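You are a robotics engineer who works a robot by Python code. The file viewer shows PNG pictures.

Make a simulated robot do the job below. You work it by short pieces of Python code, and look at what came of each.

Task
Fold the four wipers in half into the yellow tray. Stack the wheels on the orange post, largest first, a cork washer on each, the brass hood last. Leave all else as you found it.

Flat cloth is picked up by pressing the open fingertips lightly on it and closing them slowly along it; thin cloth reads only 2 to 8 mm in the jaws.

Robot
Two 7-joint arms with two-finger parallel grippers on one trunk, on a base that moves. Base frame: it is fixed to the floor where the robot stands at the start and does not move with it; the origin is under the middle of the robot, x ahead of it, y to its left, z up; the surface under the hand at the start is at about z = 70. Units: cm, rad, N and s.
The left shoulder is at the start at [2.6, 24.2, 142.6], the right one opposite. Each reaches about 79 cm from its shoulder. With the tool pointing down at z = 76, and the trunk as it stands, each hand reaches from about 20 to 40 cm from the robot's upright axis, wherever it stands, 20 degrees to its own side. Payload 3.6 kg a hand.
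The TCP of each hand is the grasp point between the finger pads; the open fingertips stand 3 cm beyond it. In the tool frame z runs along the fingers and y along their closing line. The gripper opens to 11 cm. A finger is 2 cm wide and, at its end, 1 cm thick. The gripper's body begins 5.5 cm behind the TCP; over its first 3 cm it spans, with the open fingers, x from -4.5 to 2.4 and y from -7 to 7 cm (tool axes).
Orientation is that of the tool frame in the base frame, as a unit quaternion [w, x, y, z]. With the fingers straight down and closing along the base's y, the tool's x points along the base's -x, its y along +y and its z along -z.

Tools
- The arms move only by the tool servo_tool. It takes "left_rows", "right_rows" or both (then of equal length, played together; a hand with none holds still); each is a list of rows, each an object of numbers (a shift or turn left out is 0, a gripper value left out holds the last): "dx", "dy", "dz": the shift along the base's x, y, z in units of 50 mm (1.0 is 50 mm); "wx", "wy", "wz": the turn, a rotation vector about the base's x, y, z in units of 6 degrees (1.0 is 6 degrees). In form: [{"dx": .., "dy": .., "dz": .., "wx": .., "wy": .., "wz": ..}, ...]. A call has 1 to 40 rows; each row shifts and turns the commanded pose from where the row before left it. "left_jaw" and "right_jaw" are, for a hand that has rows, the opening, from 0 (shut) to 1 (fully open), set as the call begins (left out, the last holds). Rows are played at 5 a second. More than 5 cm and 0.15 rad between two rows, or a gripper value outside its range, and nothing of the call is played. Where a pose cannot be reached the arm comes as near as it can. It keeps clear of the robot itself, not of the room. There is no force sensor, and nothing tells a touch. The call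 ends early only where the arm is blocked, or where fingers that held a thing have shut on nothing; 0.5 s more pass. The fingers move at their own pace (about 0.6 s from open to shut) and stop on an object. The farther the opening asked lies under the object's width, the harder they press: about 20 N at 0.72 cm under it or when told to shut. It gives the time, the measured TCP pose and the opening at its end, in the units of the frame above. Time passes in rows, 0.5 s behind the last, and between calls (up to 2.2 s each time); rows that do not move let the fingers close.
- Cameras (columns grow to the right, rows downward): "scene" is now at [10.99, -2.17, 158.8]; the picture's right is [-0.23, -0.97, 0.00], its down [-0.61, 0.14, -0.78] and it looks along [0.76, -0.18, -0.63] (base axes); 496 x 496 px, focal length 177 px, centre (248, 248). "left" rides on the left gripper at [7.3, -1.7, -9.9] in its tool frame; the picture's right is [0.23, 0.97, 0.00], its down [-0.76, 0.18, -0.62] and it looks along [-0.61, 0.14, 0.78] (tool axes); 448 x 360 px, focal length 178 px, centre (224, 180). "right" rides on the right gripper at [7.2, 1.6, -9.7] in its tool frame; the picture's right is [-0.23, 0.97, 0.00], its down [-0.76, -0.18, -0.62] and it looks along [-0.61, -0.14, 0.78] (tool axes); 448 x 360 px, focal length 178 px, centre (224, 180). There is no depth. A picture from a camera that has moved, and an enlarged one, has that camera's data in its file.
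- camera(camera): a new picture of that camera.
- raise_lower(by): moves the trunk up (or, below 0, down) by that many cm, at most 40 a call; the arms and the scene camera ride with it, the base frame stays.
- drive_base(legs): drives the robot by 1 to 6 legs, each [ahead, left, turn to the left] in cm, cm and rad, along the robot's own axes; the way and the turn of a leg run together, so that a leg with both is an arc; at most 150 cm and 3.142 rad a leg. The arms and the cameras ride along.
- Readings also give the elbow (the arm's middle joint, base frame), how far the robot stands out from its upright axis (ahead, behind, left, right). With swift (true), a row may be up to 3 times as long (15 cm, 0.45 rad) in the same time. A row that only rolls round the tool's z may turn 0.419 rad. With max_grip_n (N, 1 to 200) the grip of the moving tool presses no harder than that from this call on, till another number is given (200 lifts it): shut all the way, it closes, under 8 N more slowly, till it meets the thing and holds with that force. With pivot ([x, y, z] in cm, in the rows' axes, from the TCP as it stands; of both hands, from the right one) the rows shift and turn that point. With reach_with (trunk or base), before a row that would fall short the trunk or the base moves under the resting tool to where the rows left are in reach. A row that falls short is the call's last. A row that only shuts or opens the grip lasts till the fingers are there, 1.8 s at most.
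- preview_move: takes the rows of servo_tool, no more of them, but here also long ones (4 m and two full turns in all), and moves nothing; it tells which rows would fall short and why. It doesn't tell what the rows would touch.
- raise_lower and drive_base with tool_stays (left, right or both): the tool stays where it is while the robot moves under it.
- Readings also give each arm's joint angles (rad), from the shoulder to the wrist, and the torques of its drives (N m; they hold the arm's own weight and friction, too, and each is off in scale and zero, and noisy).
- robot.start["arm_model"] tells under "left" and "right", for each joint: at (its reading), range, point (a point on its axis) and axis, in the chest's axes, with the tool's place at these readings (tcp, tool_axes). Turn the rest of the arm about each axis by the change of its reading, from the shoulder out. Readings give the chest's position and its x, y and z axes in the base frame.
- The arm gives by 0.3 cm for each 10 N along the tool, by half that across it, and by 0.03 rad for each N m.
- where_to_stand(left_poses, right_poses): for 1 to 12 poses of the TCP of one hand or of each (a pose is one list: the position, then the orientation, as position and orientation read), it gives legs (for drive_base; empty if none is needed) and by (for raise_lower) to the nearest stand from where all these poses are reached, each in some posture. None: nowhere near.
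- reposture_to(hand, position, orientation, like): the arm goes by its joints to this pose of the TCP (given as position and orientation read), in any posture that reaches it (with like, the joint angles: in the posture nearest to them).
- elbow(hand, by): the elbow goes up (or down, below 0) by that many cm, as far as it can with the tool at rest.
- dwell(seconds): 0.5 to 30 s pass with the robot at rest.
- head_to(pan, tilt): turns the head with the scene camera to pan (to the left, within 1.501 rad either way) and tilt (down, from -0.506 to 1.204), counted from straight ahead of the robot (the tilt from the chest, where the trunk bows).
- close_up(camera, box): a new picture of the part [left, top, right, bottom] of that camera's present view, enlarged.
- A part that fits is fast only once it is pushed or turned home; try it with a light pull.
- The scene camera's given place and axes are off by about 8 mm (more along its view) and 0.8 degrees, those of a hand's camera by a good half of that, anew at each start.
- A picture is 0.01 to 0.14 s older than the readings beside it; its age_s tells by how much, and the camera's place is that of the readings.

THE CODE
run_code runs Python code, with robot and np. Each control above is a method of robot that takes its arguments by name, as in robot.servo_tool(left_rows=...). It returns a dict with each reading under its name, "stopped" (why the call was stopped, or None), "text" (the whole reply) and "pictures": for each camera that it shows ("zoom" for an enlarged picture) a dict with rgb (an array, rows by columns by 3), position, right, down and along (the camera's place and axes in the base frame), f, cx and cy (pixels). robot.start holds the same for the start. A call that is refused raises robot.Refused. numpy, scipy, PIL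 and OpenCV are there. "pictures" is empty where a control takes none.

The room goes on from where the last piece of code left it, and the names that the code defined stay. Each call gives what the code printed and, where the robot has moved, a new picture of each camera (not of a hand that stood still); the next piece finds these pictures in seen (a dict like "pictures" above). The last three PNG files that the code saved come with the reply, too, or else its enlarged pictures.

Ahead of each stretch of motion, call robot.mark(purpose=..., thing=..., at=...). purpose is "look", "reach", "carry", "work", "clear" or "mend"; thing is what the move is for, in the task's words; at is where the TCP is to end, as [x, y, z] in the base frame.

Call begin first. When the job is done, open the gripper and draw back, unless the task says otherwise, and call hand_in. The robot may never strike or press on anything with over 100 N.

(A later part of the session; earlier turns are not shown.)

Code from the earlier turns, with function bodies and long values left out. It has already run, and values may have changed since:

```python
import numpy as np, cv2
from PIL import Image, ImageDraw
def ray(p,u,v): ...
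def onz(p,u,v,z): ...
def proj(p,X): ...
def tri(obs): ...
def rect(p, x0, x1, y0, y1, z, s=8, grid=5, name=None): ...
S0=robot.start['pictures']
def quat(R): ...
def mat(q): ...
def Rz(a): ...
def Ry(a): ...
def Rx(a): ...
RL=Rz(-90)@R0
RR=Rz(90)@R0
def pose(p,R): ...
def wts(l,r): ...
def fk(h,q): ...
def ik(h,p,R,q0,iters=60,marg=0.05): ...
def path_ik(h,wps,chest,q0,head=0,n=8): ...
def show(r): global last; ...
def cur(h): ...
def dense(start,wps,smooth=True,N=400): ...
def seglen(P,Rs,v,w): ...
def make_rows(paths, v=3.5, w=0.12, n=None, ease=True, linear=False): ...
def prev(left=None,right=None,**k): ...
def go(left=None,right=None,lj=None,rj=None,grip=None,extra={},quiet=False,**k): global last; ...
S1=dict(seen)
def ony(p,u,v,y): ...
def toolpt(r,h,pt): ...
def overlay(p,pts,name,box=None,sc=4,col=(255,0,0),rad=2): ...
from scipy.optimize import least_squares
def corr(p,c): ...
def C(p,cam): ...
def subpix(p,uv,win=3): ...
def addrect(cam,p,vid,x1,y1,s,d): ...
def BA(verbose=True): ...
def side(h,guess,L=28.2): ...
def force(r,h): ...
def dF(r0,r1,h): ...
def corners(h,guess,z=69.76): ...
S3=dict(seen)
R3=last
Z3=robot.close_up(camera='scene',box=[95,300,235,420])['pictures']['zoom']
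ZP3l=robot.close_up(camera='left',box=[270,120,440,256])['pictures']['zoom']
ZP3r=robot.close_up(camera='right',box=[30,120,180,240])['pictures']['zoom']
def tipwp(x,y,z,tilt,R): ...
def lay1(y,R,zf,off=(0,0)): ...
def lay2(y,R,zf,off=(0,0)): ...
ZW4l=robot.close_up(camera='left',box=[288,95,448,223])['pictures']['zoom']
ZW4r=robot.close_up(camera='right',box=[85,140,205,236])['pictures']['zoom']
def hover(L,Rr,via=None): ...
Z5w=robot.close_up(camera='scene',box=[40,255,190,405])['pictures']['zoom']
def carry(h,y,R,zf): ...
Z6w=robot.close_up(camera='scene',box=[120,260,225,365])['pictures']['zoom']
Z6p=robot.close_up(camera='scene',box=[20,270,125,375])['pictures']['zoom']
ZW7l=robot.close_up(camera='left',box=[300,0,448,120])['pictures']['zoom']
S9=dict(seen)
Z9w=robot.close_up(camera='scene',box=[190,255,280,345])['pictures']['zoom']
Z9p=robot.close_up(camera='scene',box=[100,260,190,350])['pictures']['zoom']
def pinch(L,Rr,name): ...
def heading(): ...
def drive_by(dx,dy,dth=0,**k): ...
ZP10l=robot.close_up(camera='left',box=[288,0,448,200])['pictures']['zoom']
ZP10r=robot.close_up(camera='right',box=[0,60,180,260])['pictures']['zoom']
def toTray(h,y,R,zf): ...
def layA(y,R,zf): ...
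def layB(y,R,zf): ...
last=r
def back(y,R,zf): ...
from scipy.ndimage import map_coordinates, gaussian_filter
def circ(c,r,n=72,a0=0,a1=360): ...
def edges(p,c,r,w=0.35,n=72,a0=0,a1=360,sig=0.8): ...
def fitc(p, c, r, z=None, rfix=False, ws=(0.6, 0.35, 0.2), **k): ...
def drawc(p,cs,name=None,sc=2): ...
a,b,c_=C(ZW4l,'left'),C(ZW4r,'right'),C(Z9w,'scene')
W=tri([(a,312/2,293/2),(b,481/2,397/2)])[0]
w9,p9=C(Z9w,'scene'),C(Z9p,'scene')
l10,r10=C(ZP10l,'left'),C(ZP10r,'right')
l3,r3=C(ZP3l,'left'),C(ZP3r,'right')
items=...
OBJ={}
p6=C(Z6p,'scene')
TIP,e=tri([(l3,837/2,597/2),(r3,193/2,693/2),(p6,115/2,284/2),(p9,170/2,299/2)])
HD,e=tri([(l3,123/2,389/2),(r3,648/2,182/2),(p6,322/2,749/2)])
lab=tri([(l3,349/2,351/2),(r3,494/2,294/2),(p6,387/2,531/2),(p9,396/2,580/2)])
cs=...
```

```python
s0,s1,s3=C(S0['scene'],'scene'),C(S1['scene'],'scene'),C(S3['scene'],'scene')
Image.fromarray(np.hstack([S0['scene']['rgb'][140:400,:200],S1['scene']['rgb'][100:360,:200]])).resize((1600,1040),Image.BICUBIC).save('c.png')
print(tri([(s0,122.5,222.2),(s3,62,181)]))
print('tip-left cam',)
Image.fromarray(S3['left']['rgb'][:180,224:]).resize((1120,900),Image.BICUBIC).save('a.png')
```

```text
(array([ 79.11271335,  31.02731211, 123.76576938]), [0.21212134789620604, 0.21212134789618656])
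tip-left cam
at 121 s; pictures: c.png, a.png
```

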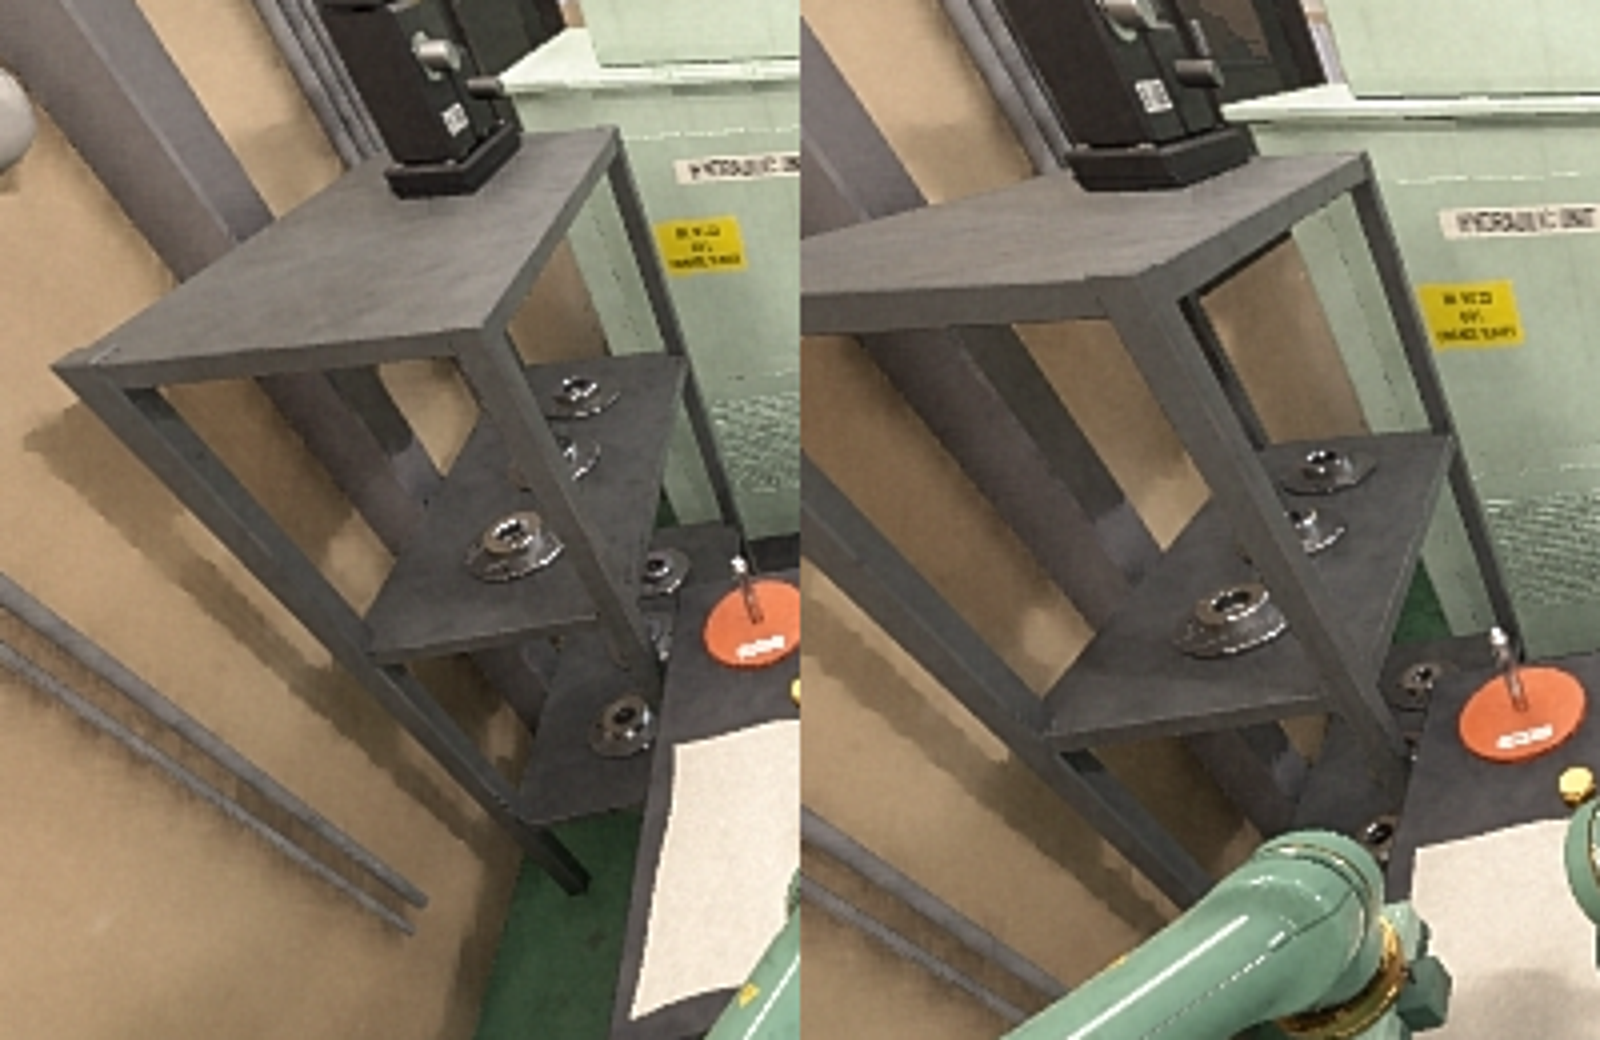

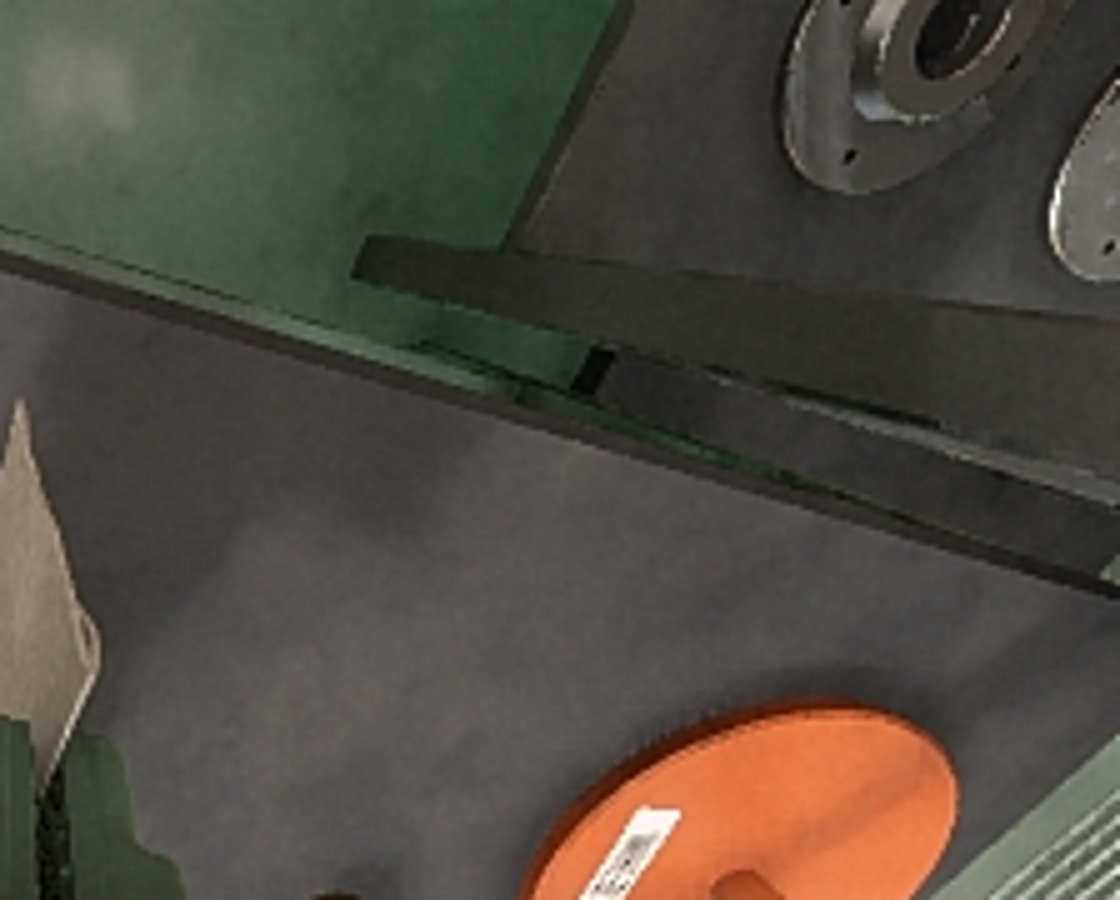

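```python
def boxdraw(D,p,r,h,b,sc,col):
    (x0,x1),(y0,y1),(z0,z1)=b
    V=[(x,y,z) for x in(x0,x1) for y in(y0,y1) for z in(z0,z1)]
    for i in range(8):
        for j in range(i+1,8):
            if sum(a!=b_ for a,b_ in zip(V[i],V[j]))==1:
                D.line([tuple(proj(p,toolpt(r,h,V[i]))*sc),tuple(proj(p,toolpt(r,h,V[j]))*sc)],fill=col)
def handdraw(p,r,name,boxes):
    pc=C(p,'scene');im=Image.fromarray(p['rgb']).resize((992,992),Image.BICUBIC);D=ImageDraw.Draw(im)
    for h in('left','right'):
        for b,col in boxes:boxdraw(D,pc,r,h,b,2,col)
        for pt in ([0,0,-19],[7.3,-1.7 if h=='left' else 1.7,-9.9],[0,0,3]):
            u,v=proj(pc,toolpt(r,h,pt))*2;D.ellipse([u-4,v-4,u+4,v+4],fill=(255,0,255))
    im.save(name)
BOX=[(((-2.4,2.4),(-7,7),(-11,-5.5)),(255,0,0)),(((-5.5,-2.4),(-2.2,2.2),(-11,-7)),(0,0,255))]
handdraw(Z3,R3,'a.png',BOX)
Zh=robot.close_up(camera='scene',box=[165,245,305,385])['pictures']['zoom'];handdraw(Zh,last,'b.png',BOX)
```

```text
at 121 s; pictures: a.png, b.png
```

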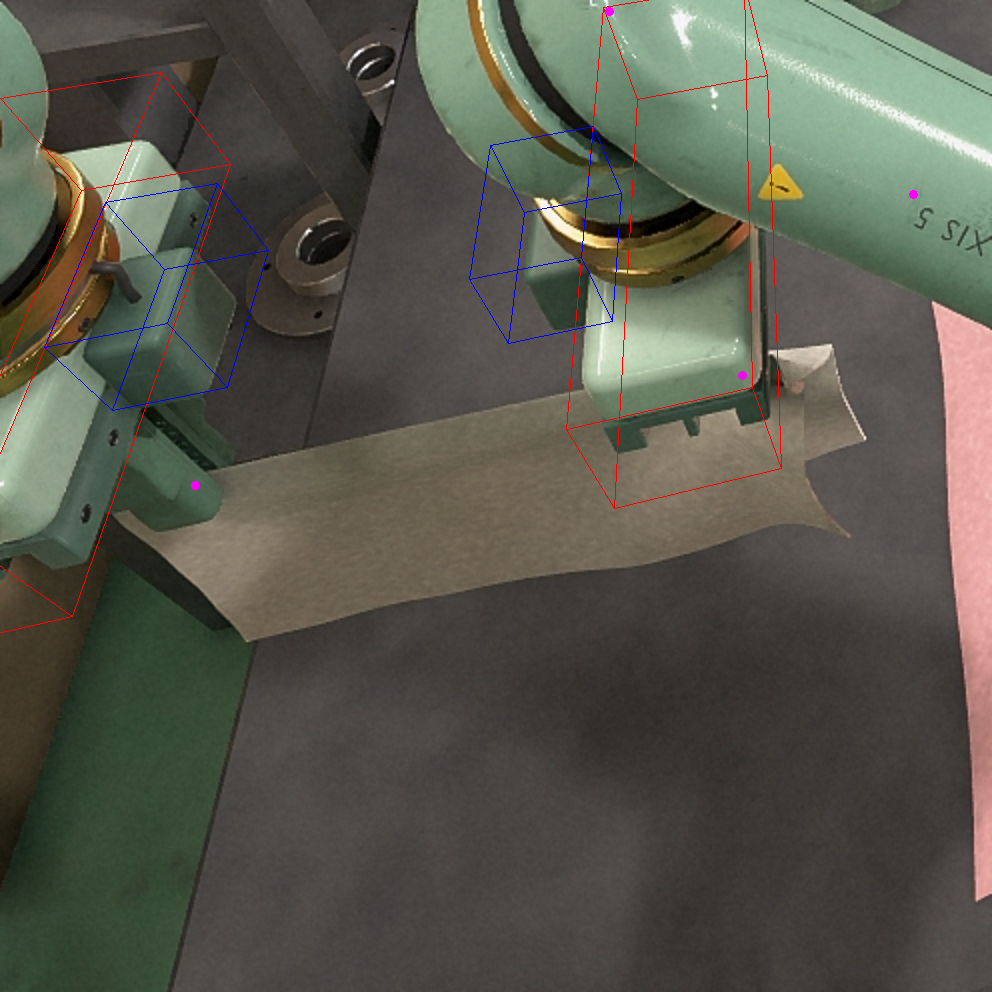

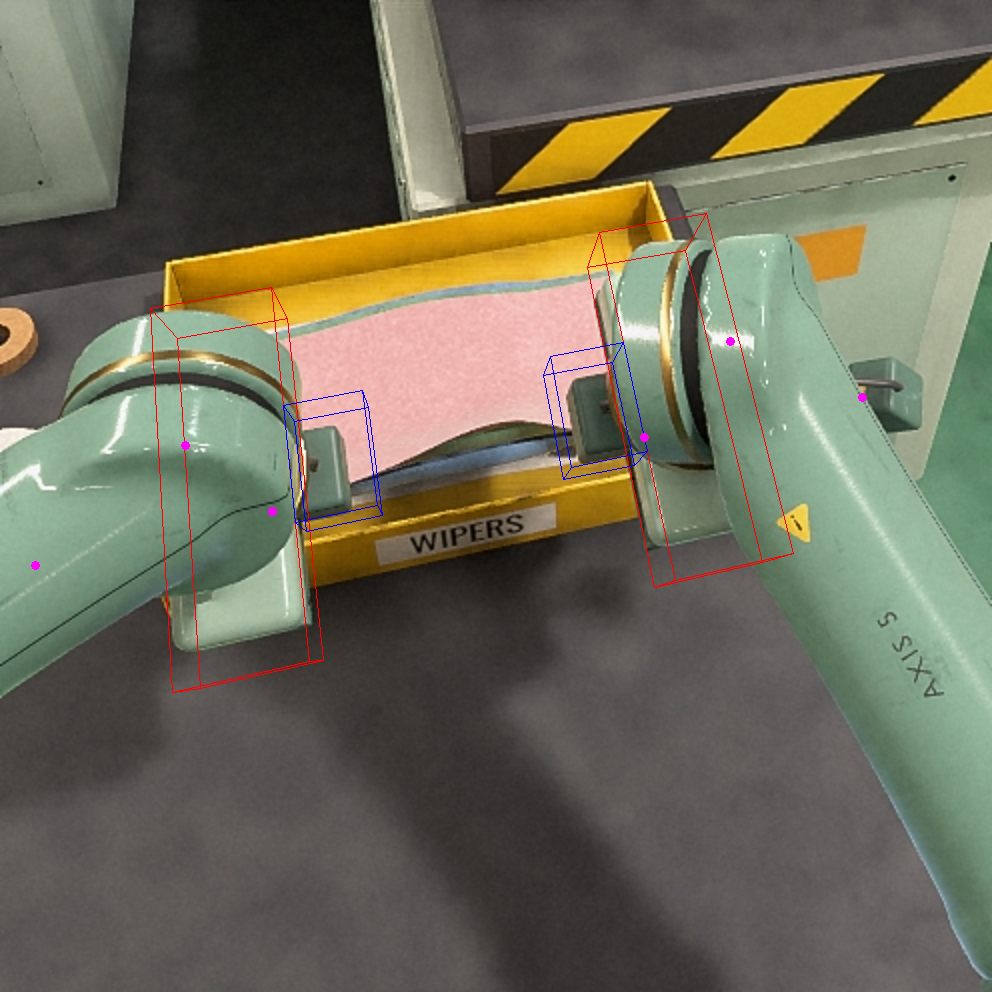

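```python
robot.mark(purpose='reach',thing='largest (white) wheel',at=[74.3,-32.2,73.4])
r=drive_by(-2.7,21.8)
r=robot.raise_lower(by=-8,tool_stays='both');show(r);print(r['chest axes'],[l for l in r['text'].split('\n') if 'reach' in l])
WW=np.array([74.3,-39.75])
def two(c,az,zt,rad,tilt=0):
    out=[]
    for s,R in((1,RL),(-1,RR)):
        Rr=Rz(az)@Rx(-s*tilt)@R;u=Rz(az)@np.array([0,s,0.])
        out.append((np.array([c[0],c[1],zt-3])+u*rad-3*Rr[:,2]*1.0,Rr))
    return out
a,b=two(WW,0,89,8.2)
t=prev(left=[a],right=[b])
```

```text
t 123.4 stopped None base [10.44, -40.18, -0.01] chest [14.66, -40.15, 122.34] out [54.0, 29.0, 37.0, 30.0]
  left [61.0, -35.47, 83.75] [0.157, 0.69, 0.69, 0.154] gap 1.74 elbow [38.29, -10.52, 100.0] 
     q [0.848, 0.271, -1.157, 1.597, 0.925, -1.778, 0.094] tau [14.88, -1.51, 4.82, 3.85, -0.3, 0.04, -0.01]
  right [61.05, -54.16, 83.71] [-0.155, 0.691, -0.69, 0.154] gap 1.74 elbow [26.79, -63.7, 92.58] 
     q [0.368, 0.007, -0.342, 1.73, 2.492, 1.876, 1.302] tau [13.76, -1.77, 1.12, 8.96, -0.23, -0.26, 0.02]
t 125.3 stopped None base [10.44, -40.18, -0.01] chest [17.25, -40.26, 114.43] out [54.0, 29.0, 37.0, 33.0]
  left [60.98, -35.58, 83.81] [0.157, 0.69, 0.69, 0.154] gap 1.74 elbow [41.42, -10.19, 92.58] 
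     q [0.939, 0.274, -1.047, 1.85, 1.176, -2.187, 0.307] tau [13.5, -1.93, 4.57, 3.45, -0.34, -0.01, -0.02]
  right [61.02, -54.23, 83.81] [-0.155, 0.691, -0.69, 0.154] gap 1.74 elbow [31.91, -66.91, 85.69] 
     q [0.534, 0.117, -0.447, 1.984, 2.347, 2.334, 1.175] tau [13.41, -1.34, 2.36, 7.46, -0.12, -0.34, 0.06]
[[0.982, -0.0088, -0.1885], [0.009, 1.0, 0.0001], [0.1885, -0.0018, 0.9821]] []
rows 6
every row is in reach
at 125 s; pictures: scene, right, left
```

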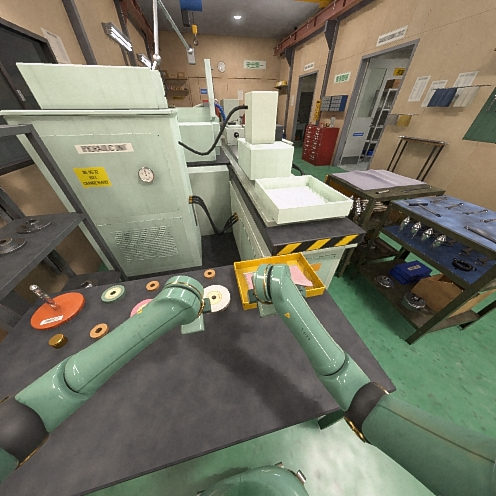

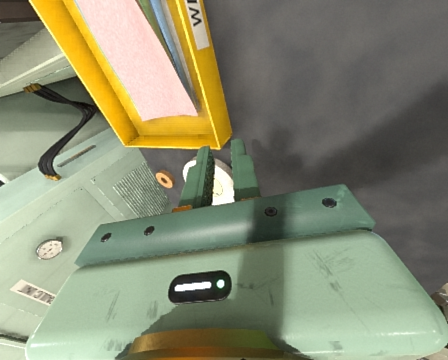

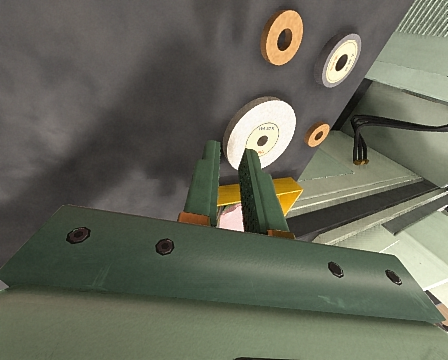

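```python
print(fitc(C(seen['left'],'left'),[74.3,-39.75,71.15],6.25,rfix=True))
for rad,tilt in((6.7,0),(6.0,0),(6.0,4),(6.0,8)):
    a,b=two([72,-39.75],0,89,8.2,tilt);c,d=two([72,-39.75],0,89,rad,tilt)
    print(rad,tilt);t=prev(left=[a,c],right=[b,d])
```

```text
(array([ 74.51358554, -39.8217071 ,  71.15      ]), 6.25, 0.8, 60)
6.7 0
rows 5
every row is in reach
6.0 0
rows 6
every row is in reach
6.0 4
rows 6
every row is in reach
6.0 8
rows 6
every row is in reach
at 125 s; pictures: scene
```

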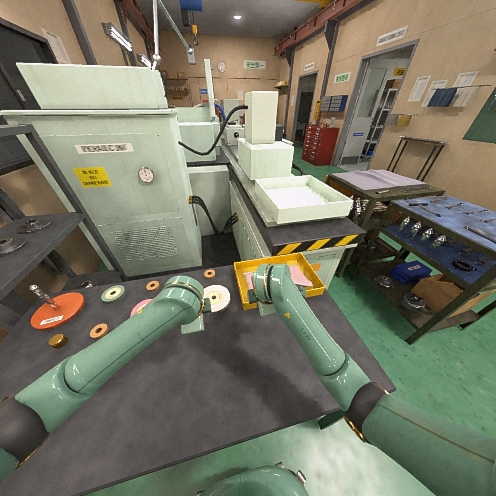

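```python
a,b=two(WW,0,89,7.7,3)
r=go(left=[a],right=[b],lj=5,rj=5,v=3)
r=robot.raise_lower(by=-12);show(r);print(r['chest axes'],[l for l in r['text'].split('\n') if 'reach' in l])
```

```text
t 127.2 stopped None base [10.44, -40.18, -0.01] chest [17.3, -40.25, 114.37] out [70.0, 29.0, 31.0, 30.0]
  left [74.37, -31.89, 88.93] [0.018, 0.706, 0.708, -0.019] gap 5.05 elbow [49.08, -17.3, 104.0] 
     q [1.372, 0.037, -0.815, 0.836, 1.585, -2.185, -0.229] tau [20.32, -0.71, 3.47, 3.82, -0.01, 0.19, 0.02]
  right [74.33, -47.53, 88.88] [-0.016, 0.707, -0.707, -0.021] gap 5.02 elbow [47.4, -57.61, 102.71] 
     q [1.29, -0.202, -0.279, 0.75, 2.499, 2.328, 1.068] tau [23.75, -1.27, 1.02, 8.7, -0.06, 0.12, 0.07]
t 129.2 stopped None base [10.43, -40.18, -0.01] chest [22.29, -40.3, 102.31] out [70.0, 29.0, 36.0, 31.0]
  left [74.29, -31.88, 77.04] [0.016, 0.706, 0.708, -0.018] gap 5.05 elbow [53.2, -12.09, 90.09] 
     q [1.473, 0.216, -0.99, 1.227, 1.843, -2.264, 0.073] tau [18.58, -0.84, 5.51, 2.52, -0.04, 0.15, -0.02]
  right [74.28, -47.54, 77.08] [-0.02, 0.707, -0.706, -0.016] gap 5.02 elbow [47.71, -52.3, 85.2] 
     q [1.196, -0.414, 0.058, 1.185, 1.621, 2.786, 0.476] tau [20.72, -2.8, -1.07, 7.47, 0.08, -0.02, 0.05]
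[[0.944, -0.0084, -0.3298], [0.0089, 1.0, 0.0], [0.3298, -0.003, 0.9441]] []
at 129 s; pictures: scene, right, left
```

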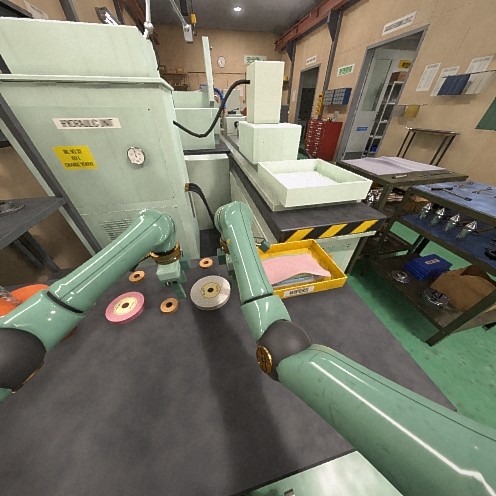

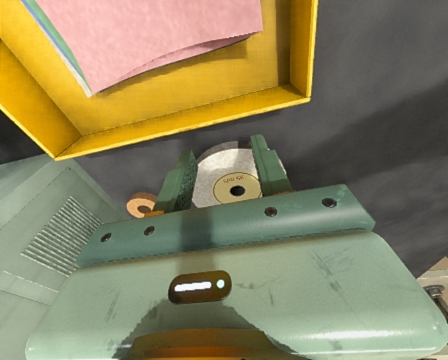

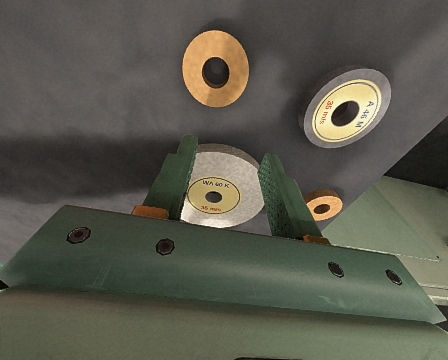

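```python
def zoomat(cam,X,half=40):
    p=seen[cam] if isinstance(seen,dict) else None
    p=robot.camera(camera=cam)['pictures'][cam]
    u,v=proj(C(p,cam),X);H,W_=p['rgb'].shape[:2];hx=half;hy=half*H/W_
    u=np.clip(u,hx,W_-hx);v=np.clip(v,hy,H-hy)
    return C(robot.close_up(camera=cam,box=[int(u-hx),int(v-hy),int(u+hx),int(v+hy)])['pictures']['zoom'],cam)
ims=[]
for h in('left','right'):
    p=zoomat(h,[74.3,-39.75,71.15],60);f=fitc(p,[74.3,-39.75,71.15],1.0,ws=(.5,.3,.15));print(h,f,last[h+'_position'])
    ims.append(np.array(drawc(p,[(f[0],f[1]),(f[0],6.25)],sc=1)))
Image.fromarray(np.hstack(ims)).save('a.png')
def rel(wp,base,head):
    # pose as it would be seen from the present stand if the base stood at (base, head)
    b0=np.array([10.44,-40.2,0]);T=Rz(np.degrees(heading())-head)
    return (T@(np.array(wp[0])-np.array([base[0],base[1],0]))+b0,T@wp[1])
POST=np.array([82.5,17.0])
seq=[two(WW,0,73.3,7.7,3),two(WW,0,73.3,6.1,3),two(WW,0,78,6.1,3),two(WW-[6,0],0,88.7,6.1,3)]
t=prev(left=[s[0] for s in seq],right=[s[1] for s in seq],v=4.5)
for base,head,az in(((17,3),12,25),((17,3),16,25),((18,2),14,25)):
    s2=[[rel(w,base,head) for w in two(POST,az,z_,6.1,3)] for z_ in(88.7,74.6)]
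    print(base,head,az,np.round([s2[0][0][0],s2[0][1][0]],1))
    t=prev(left=[s[0] for s in seq+s2],right=[s[1] for s in seq+s2],v=4.5)
```

```text
left (array([ 74.50607513, -39.79629917,  71.15      ]), np.float64(0.995233029175177), 1.0, 72) [74.29, -31.88, 77.04]
right (array([ 74.38010909, -39.44573135,  71.15      ]), np.float64(1.003605155654203), 1.0, 72) [74.28, -47.54, 77.08]
rows 7
right hand would fall short: row 6, 7 (row 6: joint 5, 6 at its end (1 is at the shoulder); short by 1.4 cm and 0.0 rad; another posture of the arm reaches the last pose; with reach_with the robot looks for a place from which the rows are in reach)
(17, 3) 12 25 [[ 76.1 -34.6  88.7]
 [ 78.8 -46.8  88.7]]
rows 14
right hand would fall short: row 6, 7 (row 6: joint 5, 6 at its end (1 is at the shoulder); short by 2.6 cm and 0.0 rad; another posture of the arm reaches the last pose; with reach_with the robot looks for a place from which the rows are in reach)
(17, 3) 16 25 [[ 76.3 -39.2  88.7]
 [ 78.1 -51.6  88.7]]
rows 15
right hand would fall short: row 6, 7 (row 6: joint 5, 6 at its end (1 is at the shoulder); short by 1.7 cm and 0.0 rad; another posture of the arm reaches the last pose; with reach_with the robot looks for a place from which the rows are in reach)
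(18, 2) 14 25 [[ 75.5 -35.7  88.7]
 [ 77.8 -48.   88.7]]
rows 14
right hand would fall short: row 6, 7 (row 6: joint 5, 6 at its end (1 is at the shoulder); short by 2.4 cm and 0.0 rad; another posture of the arm reaches the last pose; with reach_with the robot looks for a place from which the rows are in reach)
at 129 s; pictures: scene, a.png
```

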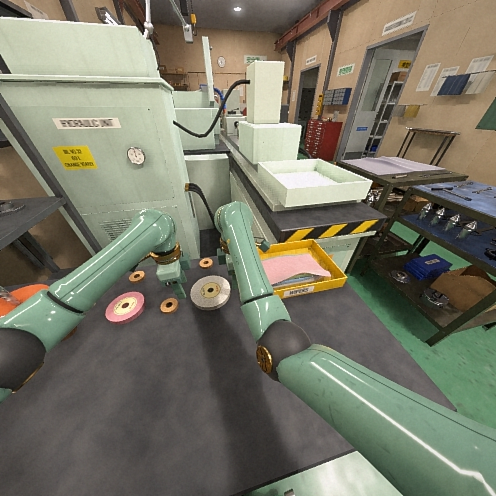

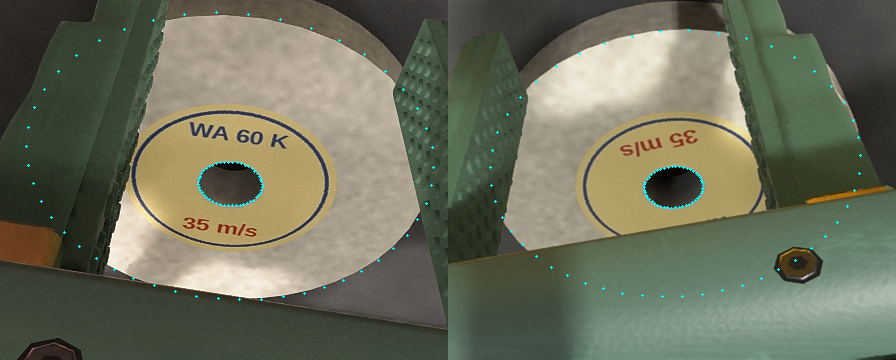

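```python
def hold(c,az=0,pitch=0,rad=6.1,tilt=3):
    # c: centre of the wheel's hold (fingertip level), returns left and right TCP poses
    T=Rz(az)@Ry(-pitch);out=[]
    for s,R in((1,RL),(-1,RR)):
        Rr=T@Rx(-s*tilt)@R
        out.append((np.array(c,float)+T@np.array([0,s*rad,0])-3*Rr[:,2],Rr))
    return out
for pitch in(10,15,20):
  seq=[hold([*WW,70.3],rad=7.7),hold([*WW,70.3]),hold([*WW,74]),hold([WW[0]-5,WW[1],86.5],0,pitch)]
  for base,head,az in(((17,3),13,25),):
    s2=[[rel(w,base,head) for w in hold([*POST,z_],az)] for z_ in(85.7,71.6)]
    print(pitch,base,head,az,np.round([s2[0][0][0],s2[0][1][0]],1))
    t=prev(left=[s[0] for s in seq+s2],right=[s[1] for s in seq+s2],v=2.5)
```

```text
10 (17, 3) 13 25 [[ 76.2 -35.8  88.7]
 [ 78.6 -48.   88.7]]
rows 22
every row is in reach
15 (17, 3) 13 25 [[ 76.2 -35.8  88.7]
 [ 78.6 -48.   88.7]]
rows 22
every row is in reach
20 (17, 3) 13 25 [[ 76.2 -35.8  88.7]
 [ 78.6 -48.   88.7]]
rows 22
every row is in reach
at 129 s; pictures: scene
```

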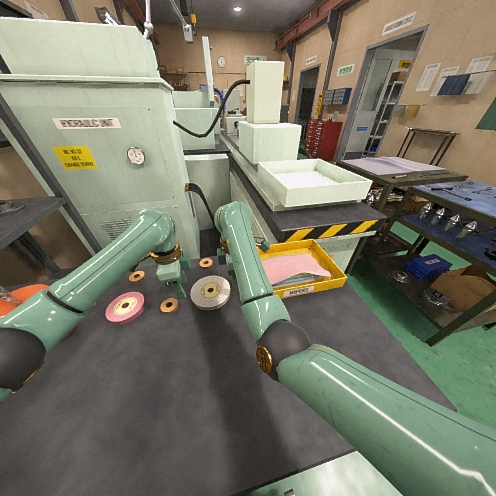

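```python
CMD={}
_cur=cur
def cur(h): return CMD[h] if h in CMD else _cur(h)
OFF={'left':np.array([0.06,-0.17,0.]),'right':np.array([-0.06,0.18,0.15])}
def hold2(c,az=0,pitch=0,rad=6.1):
    a,b=hold(c,az,pitch,rad);T=Rz(az)
    return (a[0]+T@OFF['left'],a[1]),(b[0]+T@OFF['right'],b[1])
def go2(seq,**k):
    r=go(left=[s[0] for s in seq],right=[s[1] for s in seq],**k)
    if r['stopped'] or 'out of reach' in r['text']: CMD.clear();print('CMD cleared')
    else:
        CMD['left'],CMD['right']=seq[-1]
        print('dev',[np.round(_cur(h)[0]-CMD[h][0],2) for h in('left','right')])
    return r
W0=[74.44,-39.63,70.1]
r=go2([hold2([74.44,-39.63,72],rad=7.4),hold2(W0,rad=7.1)],v=1.5);rfree=r
robot.mark(purpose='work',thing='largest (white) wheel',at=[74.5,-33,73.1])
r=go2([hold2(W0,rad=6.25)],n=3);print(dF(rfree,r,'left'),dF(rfree,r,'right'))
```

```text
t 130.5 stopped None base [10.44, -40.18, -0.01] chest [22.4, -40.27, 102.29] out [70.0, 29.0, 35.0, 31.0]
  left [74.62, -32.53, 72.94] [0.018, 0.709, 0.705, -0.017] gap 5.05 elbow [52.49, -13.18, 87.99] 
     q [1.403, 0.178, -0.976, 1.166, 1.691, -2.154, -0.045] tau [18.5, -1.04, 4.68, 2.73, 0.01, 0.18, -0.03]
  right [74.45, -46.69, 73.04] [-0.015, 0.708, -0.706, -0.021] gap 5.02 elbow [47.3, -53.21, 83.99] 
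     q [1.157, -0.377, -0.003, 1.107, 1.909, 2.543, 0.744] tau [20.65, -3.63, -0.69, 7.86, 0.07, 0.01, 0.07]
dev [array([ 0.12,  0.01, -0.16]), array([ 0.07,  0.02, -0.21])]
t 131.5 stopped None base [10.44, -40.18, -0.01] chest [22.34, -40.3, 102.36] out [70.0, 29.0, 35.0, 31.0]
  left [74.7, -32.91, 72.97] [0.016, 0.707, 0.707, -0.013] gap 5.12 elbow [52.49, -13.68, 88.19] 
     q [1.407, 0.162, -0.981, 1.148, 1.681, -2.152, -0.044] tau [17.35, -6.99, 4.18, 5.0, 1.82, 1.91, 0.07]
  right [74.43, -46.25, 73.03] [-0.013, 0.709, -0.705, -0.018] gap 5.08 elbow [47.69, -54.19, 84.01] 
     q [1.164, -0.333, -0.096, 1.089, 2.007, 2.543, 0.808] tau [21.76, -7.82, -1.35, 9.05, 1.79, 1.28, 0.31]
dev [array([ 0.2 ,  0.48, -0.13]), array([ 0.05, -0.39, -0.22])]
[ 3.1 10.2  0.7] [ 3.6 -7.  -4.4]
at 131 s; pictures: scene, right, left
```

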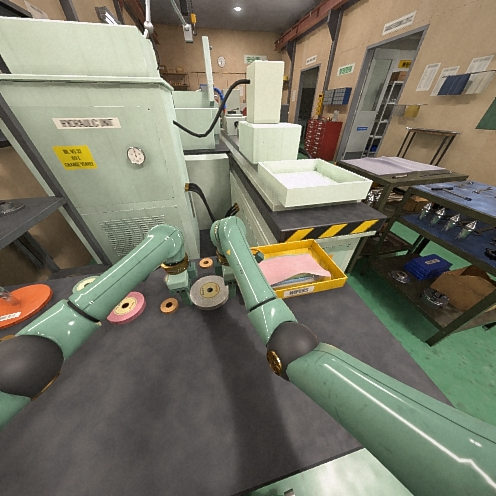

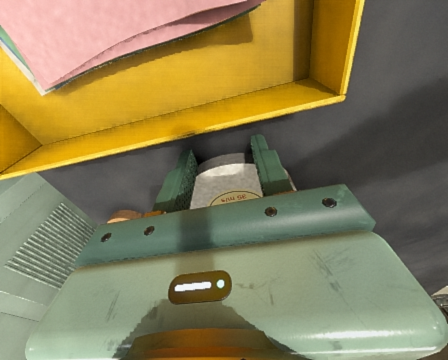

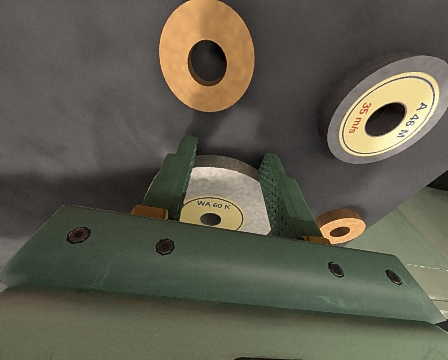

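```python
W1=[74.44,-39.63,70.3]
r=go2([hold2(W1,rad=5.6)],n=3);print(dF(rfree,r,'left'),dF(rfree,r,'right'))
Za=robot.close_up(camera='left',box=[150,120,300,240])['pictures']['zoom']
RA=last
if abs(dF(rfree,r,'left')[1])>17 and 'left' in CMD:
    robot.mark(purpose='carry',thing='largest (white) wheel',at=[79.7,23,74.3])
    r=go2([hold2([74.44,-39.63,72.6],rad=5.6)],n=4);print(dF(rfree,r,'left'),dF(rfree,r,'right'))
    Zb=robot.close_up(camera='left',box=[150,120,300,240])['pictures']['zoom']
    Zc=robot.close_up(camera='right',box=[150,110,300,230])['pictures']['zoom']
    Image.fromarray(np.hstack([Za['rgb'],Zb['rgb'],Zc['rgb']])).save('a.png')
    Zs=robot.close_up(camera='scene',box=[165,240,255,330])['pictures']['zoom'];Image.fromarray(Zs['rgb']).save('b.png')
```

```text
t 132.4 stopped None base [10.44, -40.18, -0.01] chest [22.36, -40.29, 102.36] out [70.0, 29.0, 34.0, 31.0]
  left [74.82, -32.95, 72.99] [0.008, 0.708, 0.706, -0.006] gap 5.12 elbow [52.69, -14.1, 88.48] 
     q [1.417, 0.15, -0.99, 1.129, 1.677, -2.164, -0.038] tau [18.88, -15.44, 5.03, 9.18, 3.97, 4.99, 0.25]
  right [74.54, -46.13, 73.03] [-0.005, 0.711, -0.703, -0.012] gap 5.15 elbow [48.19, -55.3, 84.11] 
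     q [1.182, -0.29, -0.185, 1.07, 2.098, 2.545, 0.862] tau [23.75, -14.16, -1.48, 10.66, 3.98, 2.58, 0.66]
dev [array([ 0.32,  1.09, -0.31]), array([ 0.16, -0.92, -0.42])]
[ 1.1 27.  -0.9] [  5.4 -17.6  -9.2]
t 133.4 stopped None base [10.44, -40.18, -0.01] chest [22.37, -40.28, 102.32] out [70.0, 29.0, 34.0, 31.0]
  left [74.86, -32.95, 75.24] [0.007, 0.708, 0.707, -0.004] gap 5.12 elbow [53.2, -13.81, 89.6] 
     q [1.456, 0.161, -0.995, 1.157, 1.749, -2.227, 0.026] tau [18.8, -14.97, 5.67, 8.55, 4.2, 5.0, 0.1]
  right [74.59, -46.13, 75.25] [-0.005, 0.711, -0.703, -0.01] gap 5.15 elbow [49.28, -56.8, 84.92] 
     q [1.227, -0.229, -0.297, 1.096, 2.15, 2.663, 0.846] tau [25.3, -13.45, -0.44, 11.36, 3.54, 2.55, 0.71]
dev [array([ 0.36,  1.09, -0.36]), array([ 0.21, -0.92, -0.5 ])]
[ 3.6 26.3 -2.1] [  8.2 -14.4 -13.2]
at 133 s; pictures: scene, right, left, a.png, b.png
```

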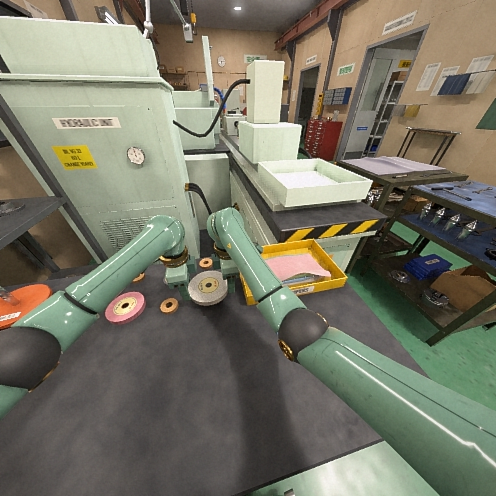

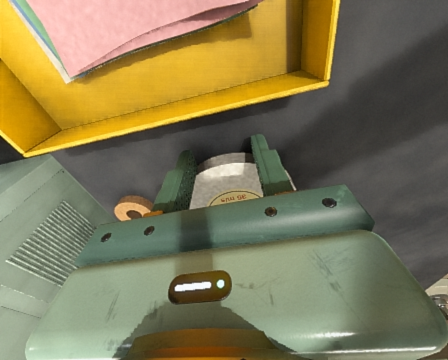

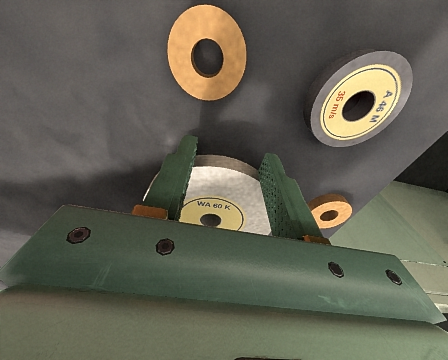

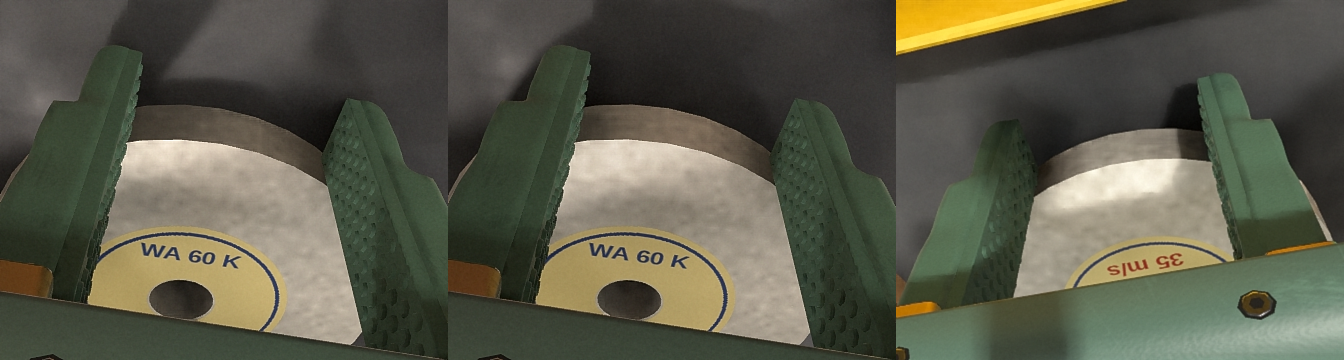

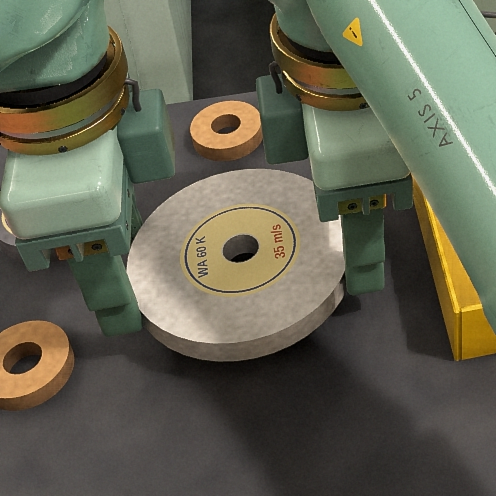

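```python
seq=[hold2([73.5,-39.63,77.5],0,4,5.6),hold2([69.4,-39.63,87.0],0,15,5.6)]
t=prev(left=[s[0] for s in seq],right=[s[1] for s in seq],v=2,w=0.06)
if 'every row' in t:
    r=go2(seq,v=2,w=0.06);print(dF(rfree,r,'left'),dF(rfree,r,'right'))
    Zb=robot.close_up(camera='left',box=[150,120,300,240])['pictures']['zoom']
    Zc=robot.close_up(camera='right',box=[150,110,300,230])['pictures']['zoom']
    Image.fromarray(np.hstack([Za['rgb'],Zb['rgb'],Zc['rgb']])).save('a.png')
    for base,head,az in(((17,3),13,25),((16,3),13,25),((15,3),13,25),((16,3),17,25),((15,4),15,25)):
        s2=[[rel(w,base,head) for w in hold2([*POST,z_],az,0,5.6)] for z_ in(85.7,71.4)]
        print(base,head,az,np.round([s2[0][0][0],s2[0][1][0]],1))
        t=prev(left=[s[0] for s in s2],right=[s[1] for s in s2],v=2.5)
```

```text
rows 9
every row is in reach
t 135.7 stopped None base [10.44, -40.18, -0.01] chest [22.34, -40.26, 102.37] out [63.0, 29.0, 40.0, 35.0]
  left [69.12, -32.94, 89.62] [0.101, 0.702, 0.699, 0.09] gap 5.12 elbow [54.22, -7.7, 97.1] 
     q [1.707, 0.367, -1.115, 1.733, 2.072, -2.393, 0.541] tau [17.64, -15.4, 8.04, 5.08, 2.31, 5.66, 0.36]
  right [68.76, -46.14, 89.5] [-0.096, 0.705, -0.698, 0.084] gap 5.18 elbow [53.5, -68.6, 92.4] 
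     q [1.541, 0.197, -0.892, 1.688, 2.794, 2.862, 1.368] tau [23.9, -13.61, 6.04, 9.16, 1.85, 0.75, 0.58]
dev [array([ 0.44,  1.1 , -0.27]), array([ 0.2 , -0.93, -0.54])]
[-0.9 34.8  0.4] [  4.  -17.  -12.1]
(17, 3) 13 25 [[ 76.3 -36.4  88.7]
 [ 78.5 -47.4  88.8]]
rows 12
every row is in reach
(16, 3) 13 25 [[ 77.3 -36.6  88.7]
 [ 79.4 -47.6  88.8]]
rows 12
every row is in reach
(15, 3) 13 25 [[ 78.3 -36.9  88.7]
 [ 80.4 -47.8  88.8]]
rows 13
every row is in reach
(16, 3) 17 25 [[ 77.4 -41.3  88.7]
 [ 78.7 -52.4  88.8]]
rows 13
every row is in reach
(15, 4) 15 25 [[ 78.1 -40.2  88.7]
 [ 79.8 -51.2  88.8]]
rows 13
every row is in reach
at 136 s; pictures: scene, right, left, a.png
```

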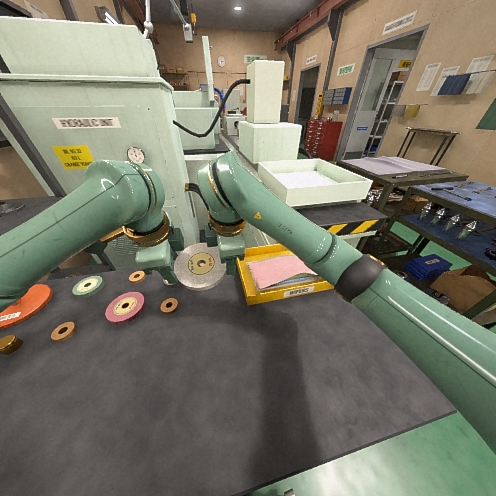

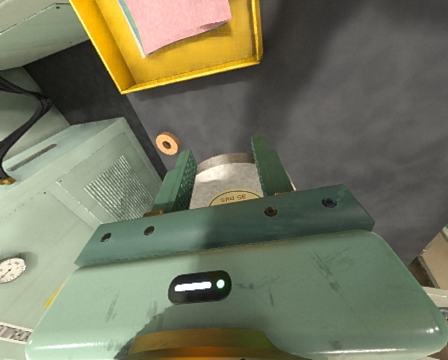

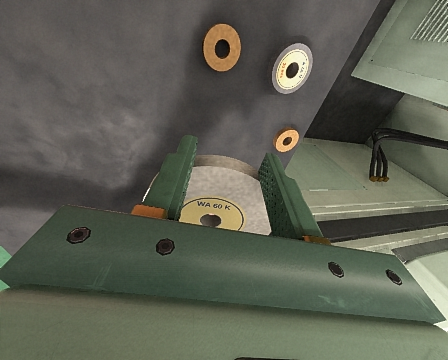

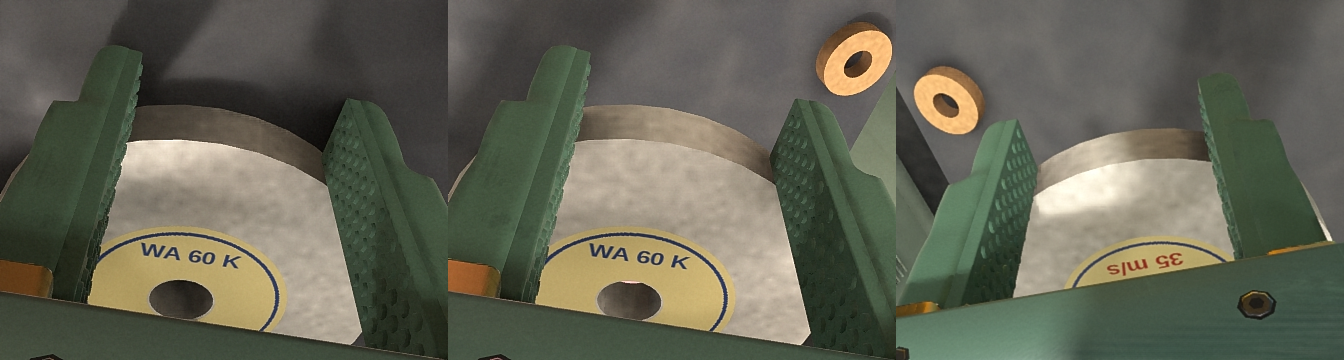

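```python
RB=last;CMDB={h:CMD[h] for h in CMD};h0=heading()
r=drive_by(15.5-10.44,3+40.2,np.radians(14)-h0)
def chestT(r): return np.array(r['chest position']),np.array(r['chest axes']).T
def ride(r0,r1):
    p0,C0=chestT(r0);p1,C1=chestT(r1);T=C1@C0.T
    U,_,Vt=np.linalg.svd(T);T=U@Vt
    for h in list(CMD):CMD[h]=(T@(CMD[h][0]-p0)+p1,T@CMD[h][1])
ride(RB,last)
print(np.degrees(heading()),'dev',[np.round(_cur(h)[0]-CMD[h][0],2) for h in('left','right')])
```

```text
t 151.4 stopped None base [15.98, 2.61, 0.24] chest [27.27, 5.33, 102.38] out [63.0, 31.0, 40.0, 35.0]
  left [70.88, 23.74, 89.66] [0.088, 0.612, 0.78, 0.102] gap 5.12 elbow [50.3, 44.59, 97.2] 
     q [1.71, 0.365, -1.119, 1.73, 2.073, -2.395, 0.543] tau [17.03, -15.47, 7.89, 5.38, 2.49, 5.84, 0.26]
  right [73.75, 10.85, 89.55] [-0.105, 0.785, -0.607, 0.071] gap 5.18 elbow [64.4, -14.6, 92.5] 
     q [1.543, 0.195, -0.892, 1.686, 2.796, 2.862, 1.367] tau [23.27, -13.4, 6.58, 9.47, 1.76, 0.66, 0.63]
13.462304265024242 dev [array([ 0.14,  1.18, -0.23]), array([ 0.43, -0.84, -0.49])]
at 151 s; pictures: scene, right, left
```

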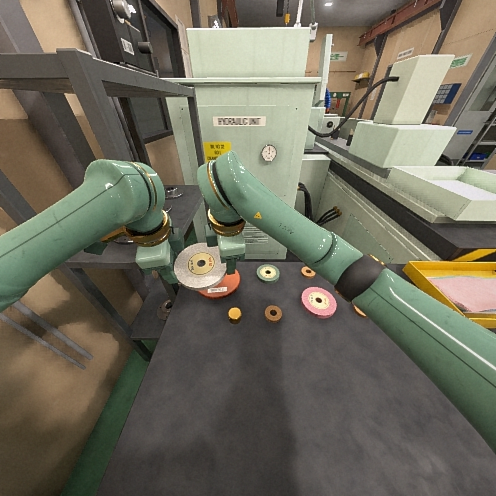

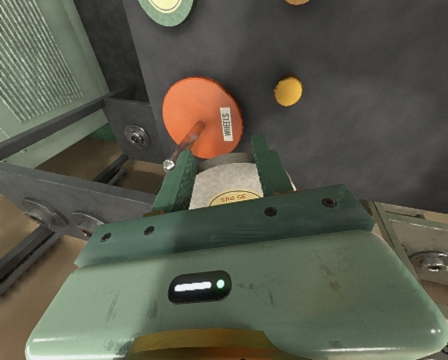

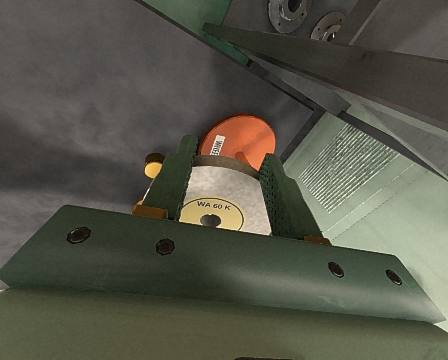

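```python
S11=dict(seen);R11=last
def toolcam(p,h,r=None):
    # calibrated picture with its pose given in a frame fixed to the tool (z up = -tool z)
    r=r or last;P=np.array(r[h+'_position']);Rm=mat(r[h+'_orientation']);q=dict(p)
    q['position']=Rm.T@(p['position']-P)
    for k in('right','down','along'):q[k]=Rm.T@p[k]
    return q
def fit3(p,c,n,rings,iters=(0.4,0.25,0.15),prior=None):
    # fit centre and normal of concentric circles (radius, angle range) in one picture
    c=np.array(c,float);n=np.array(n,float)
    def frame(n):
        a=np.cross([0,1,0],n);a/=np.linalg.norm(a);return np.array([a,np.cross(n,a),n]).T
    def loc(c,n):
        F=frame(n);q=dict(p);q['position']=F.T@(p['position']-c)
        for k in('right','down','along'):q[k]=F.T@p[k]
        return q
    n0=n.copy()
    for w in iters:
        q=loc(c,n);E=[(r_,edges(q,[0,0,dz],r_,min(w,r_*.5),60,a0,a1),dz) for r_,a0,a1,dz in rings]
        def f(x):
            nn=n+np.array([x[3],x[4],0]);nn/=np.linalg.norm(nn);q=loc(x[:3],nn);out=[]
            for r_,e,dz in E:
                d=np.array(q['along'])[None]+np.outer((e[:,0]-q['cx'])/q['f'],q['right'])+np.outer((e[:,1]-q['cy'])/q['f'],q['down'])
                P=q['position']+d*((dz-q['position'][2])/d[:,2])[:,None];out+=list(np.linalg.norm(P[:,:2],axis=1)-r_)
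            out+=list((nn-n0)[:2]*(prior or 0.3))
            return np.array(out)
        s=least_squares(f,[*c,0,0],loss='cauchy',f_scale=0.02);c=s.x[:3];n=n+np.array([s.x[3],s.x[4],0]);n/=np.linalg.norm(n)
    return c,n,float(np.mean(np.abs(s.fun)<0.04)),loc(c,n)
pt=zoomat('right',[82.5,17,80],40);pb=zoomat('right',[82.5,17,71],60)
print('stand',fitc(pb,[82.5,17,70.8],7.5,ws=(.5,.3,.2)))
Image.fromarray(pt['rgb']).resize((896,720),Image.BICUBIC).save('a.png');print('expected tip px',proj(pt,[82.55,17,84])*2)
pl=zoomat('left',toolpt(last,'left',[-4,0,1.7]),80);pr=zoomat('right',toolpt(last,'right',[-4,0,1.7]),80)
ql,qr=toolcam(pl,'left'),toolcam(pr,'right')
cl,nl,ok,ll=fit3(ql,[-6.7,0,1.75],[0,0,1],[(6.25,-20,20,0),(6.25,-20,20,1.6),(1.0,-110,110,0)]);print(cl,nl,ok,toolpt(last,'left',cl))
cr,nr,ok,lr=fit3(qr,[-6.7,0,1.75],[0,0,1],[(6.25,-20,20,0),(6.25,-20,20,1.6)],prior=30);print(cr,nr,ok,toolpt(last,'right',cr))
Image.fromarray(np.hstack([np.array(drawc(q,[([0,0,0],6.25),([0,0,1.6],6.25),([0,0,0],1),([0,0,0],3.0)])) for q in(ll,lr)])).save('b.png')
l_=C(seen['left'],'left');print('upright foot',onz(l_,205,24,0),onz(l_,203,31,0))
```

```text
stand (array([82.57144417, 16.87517329, 70.8       ]), np.float64(7.489000416831694), 0.873015873015873, 63)
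expected tip px [304.01632939 559.33529973]
[-6.68262319 -0.03656094  2.01681739] [ 0.00391577 -0.01186872  0.9999219 ] 0.9613259668508287 [72.95269911 17.34221372 87.78954793]
[-6.33361585  0.01448282  1.27009111] [ 2.70212675e-05 -6.72469773e-05  9.99999997e-01] 0.9672131147540983 [72.43364527 17.07210088 88.41831906]
upright foot [81.21347212 34.63314508  0.        ] [81.35670643 32.18778428  0.        ]
at 151 s; pictures: a.png, b.png
```

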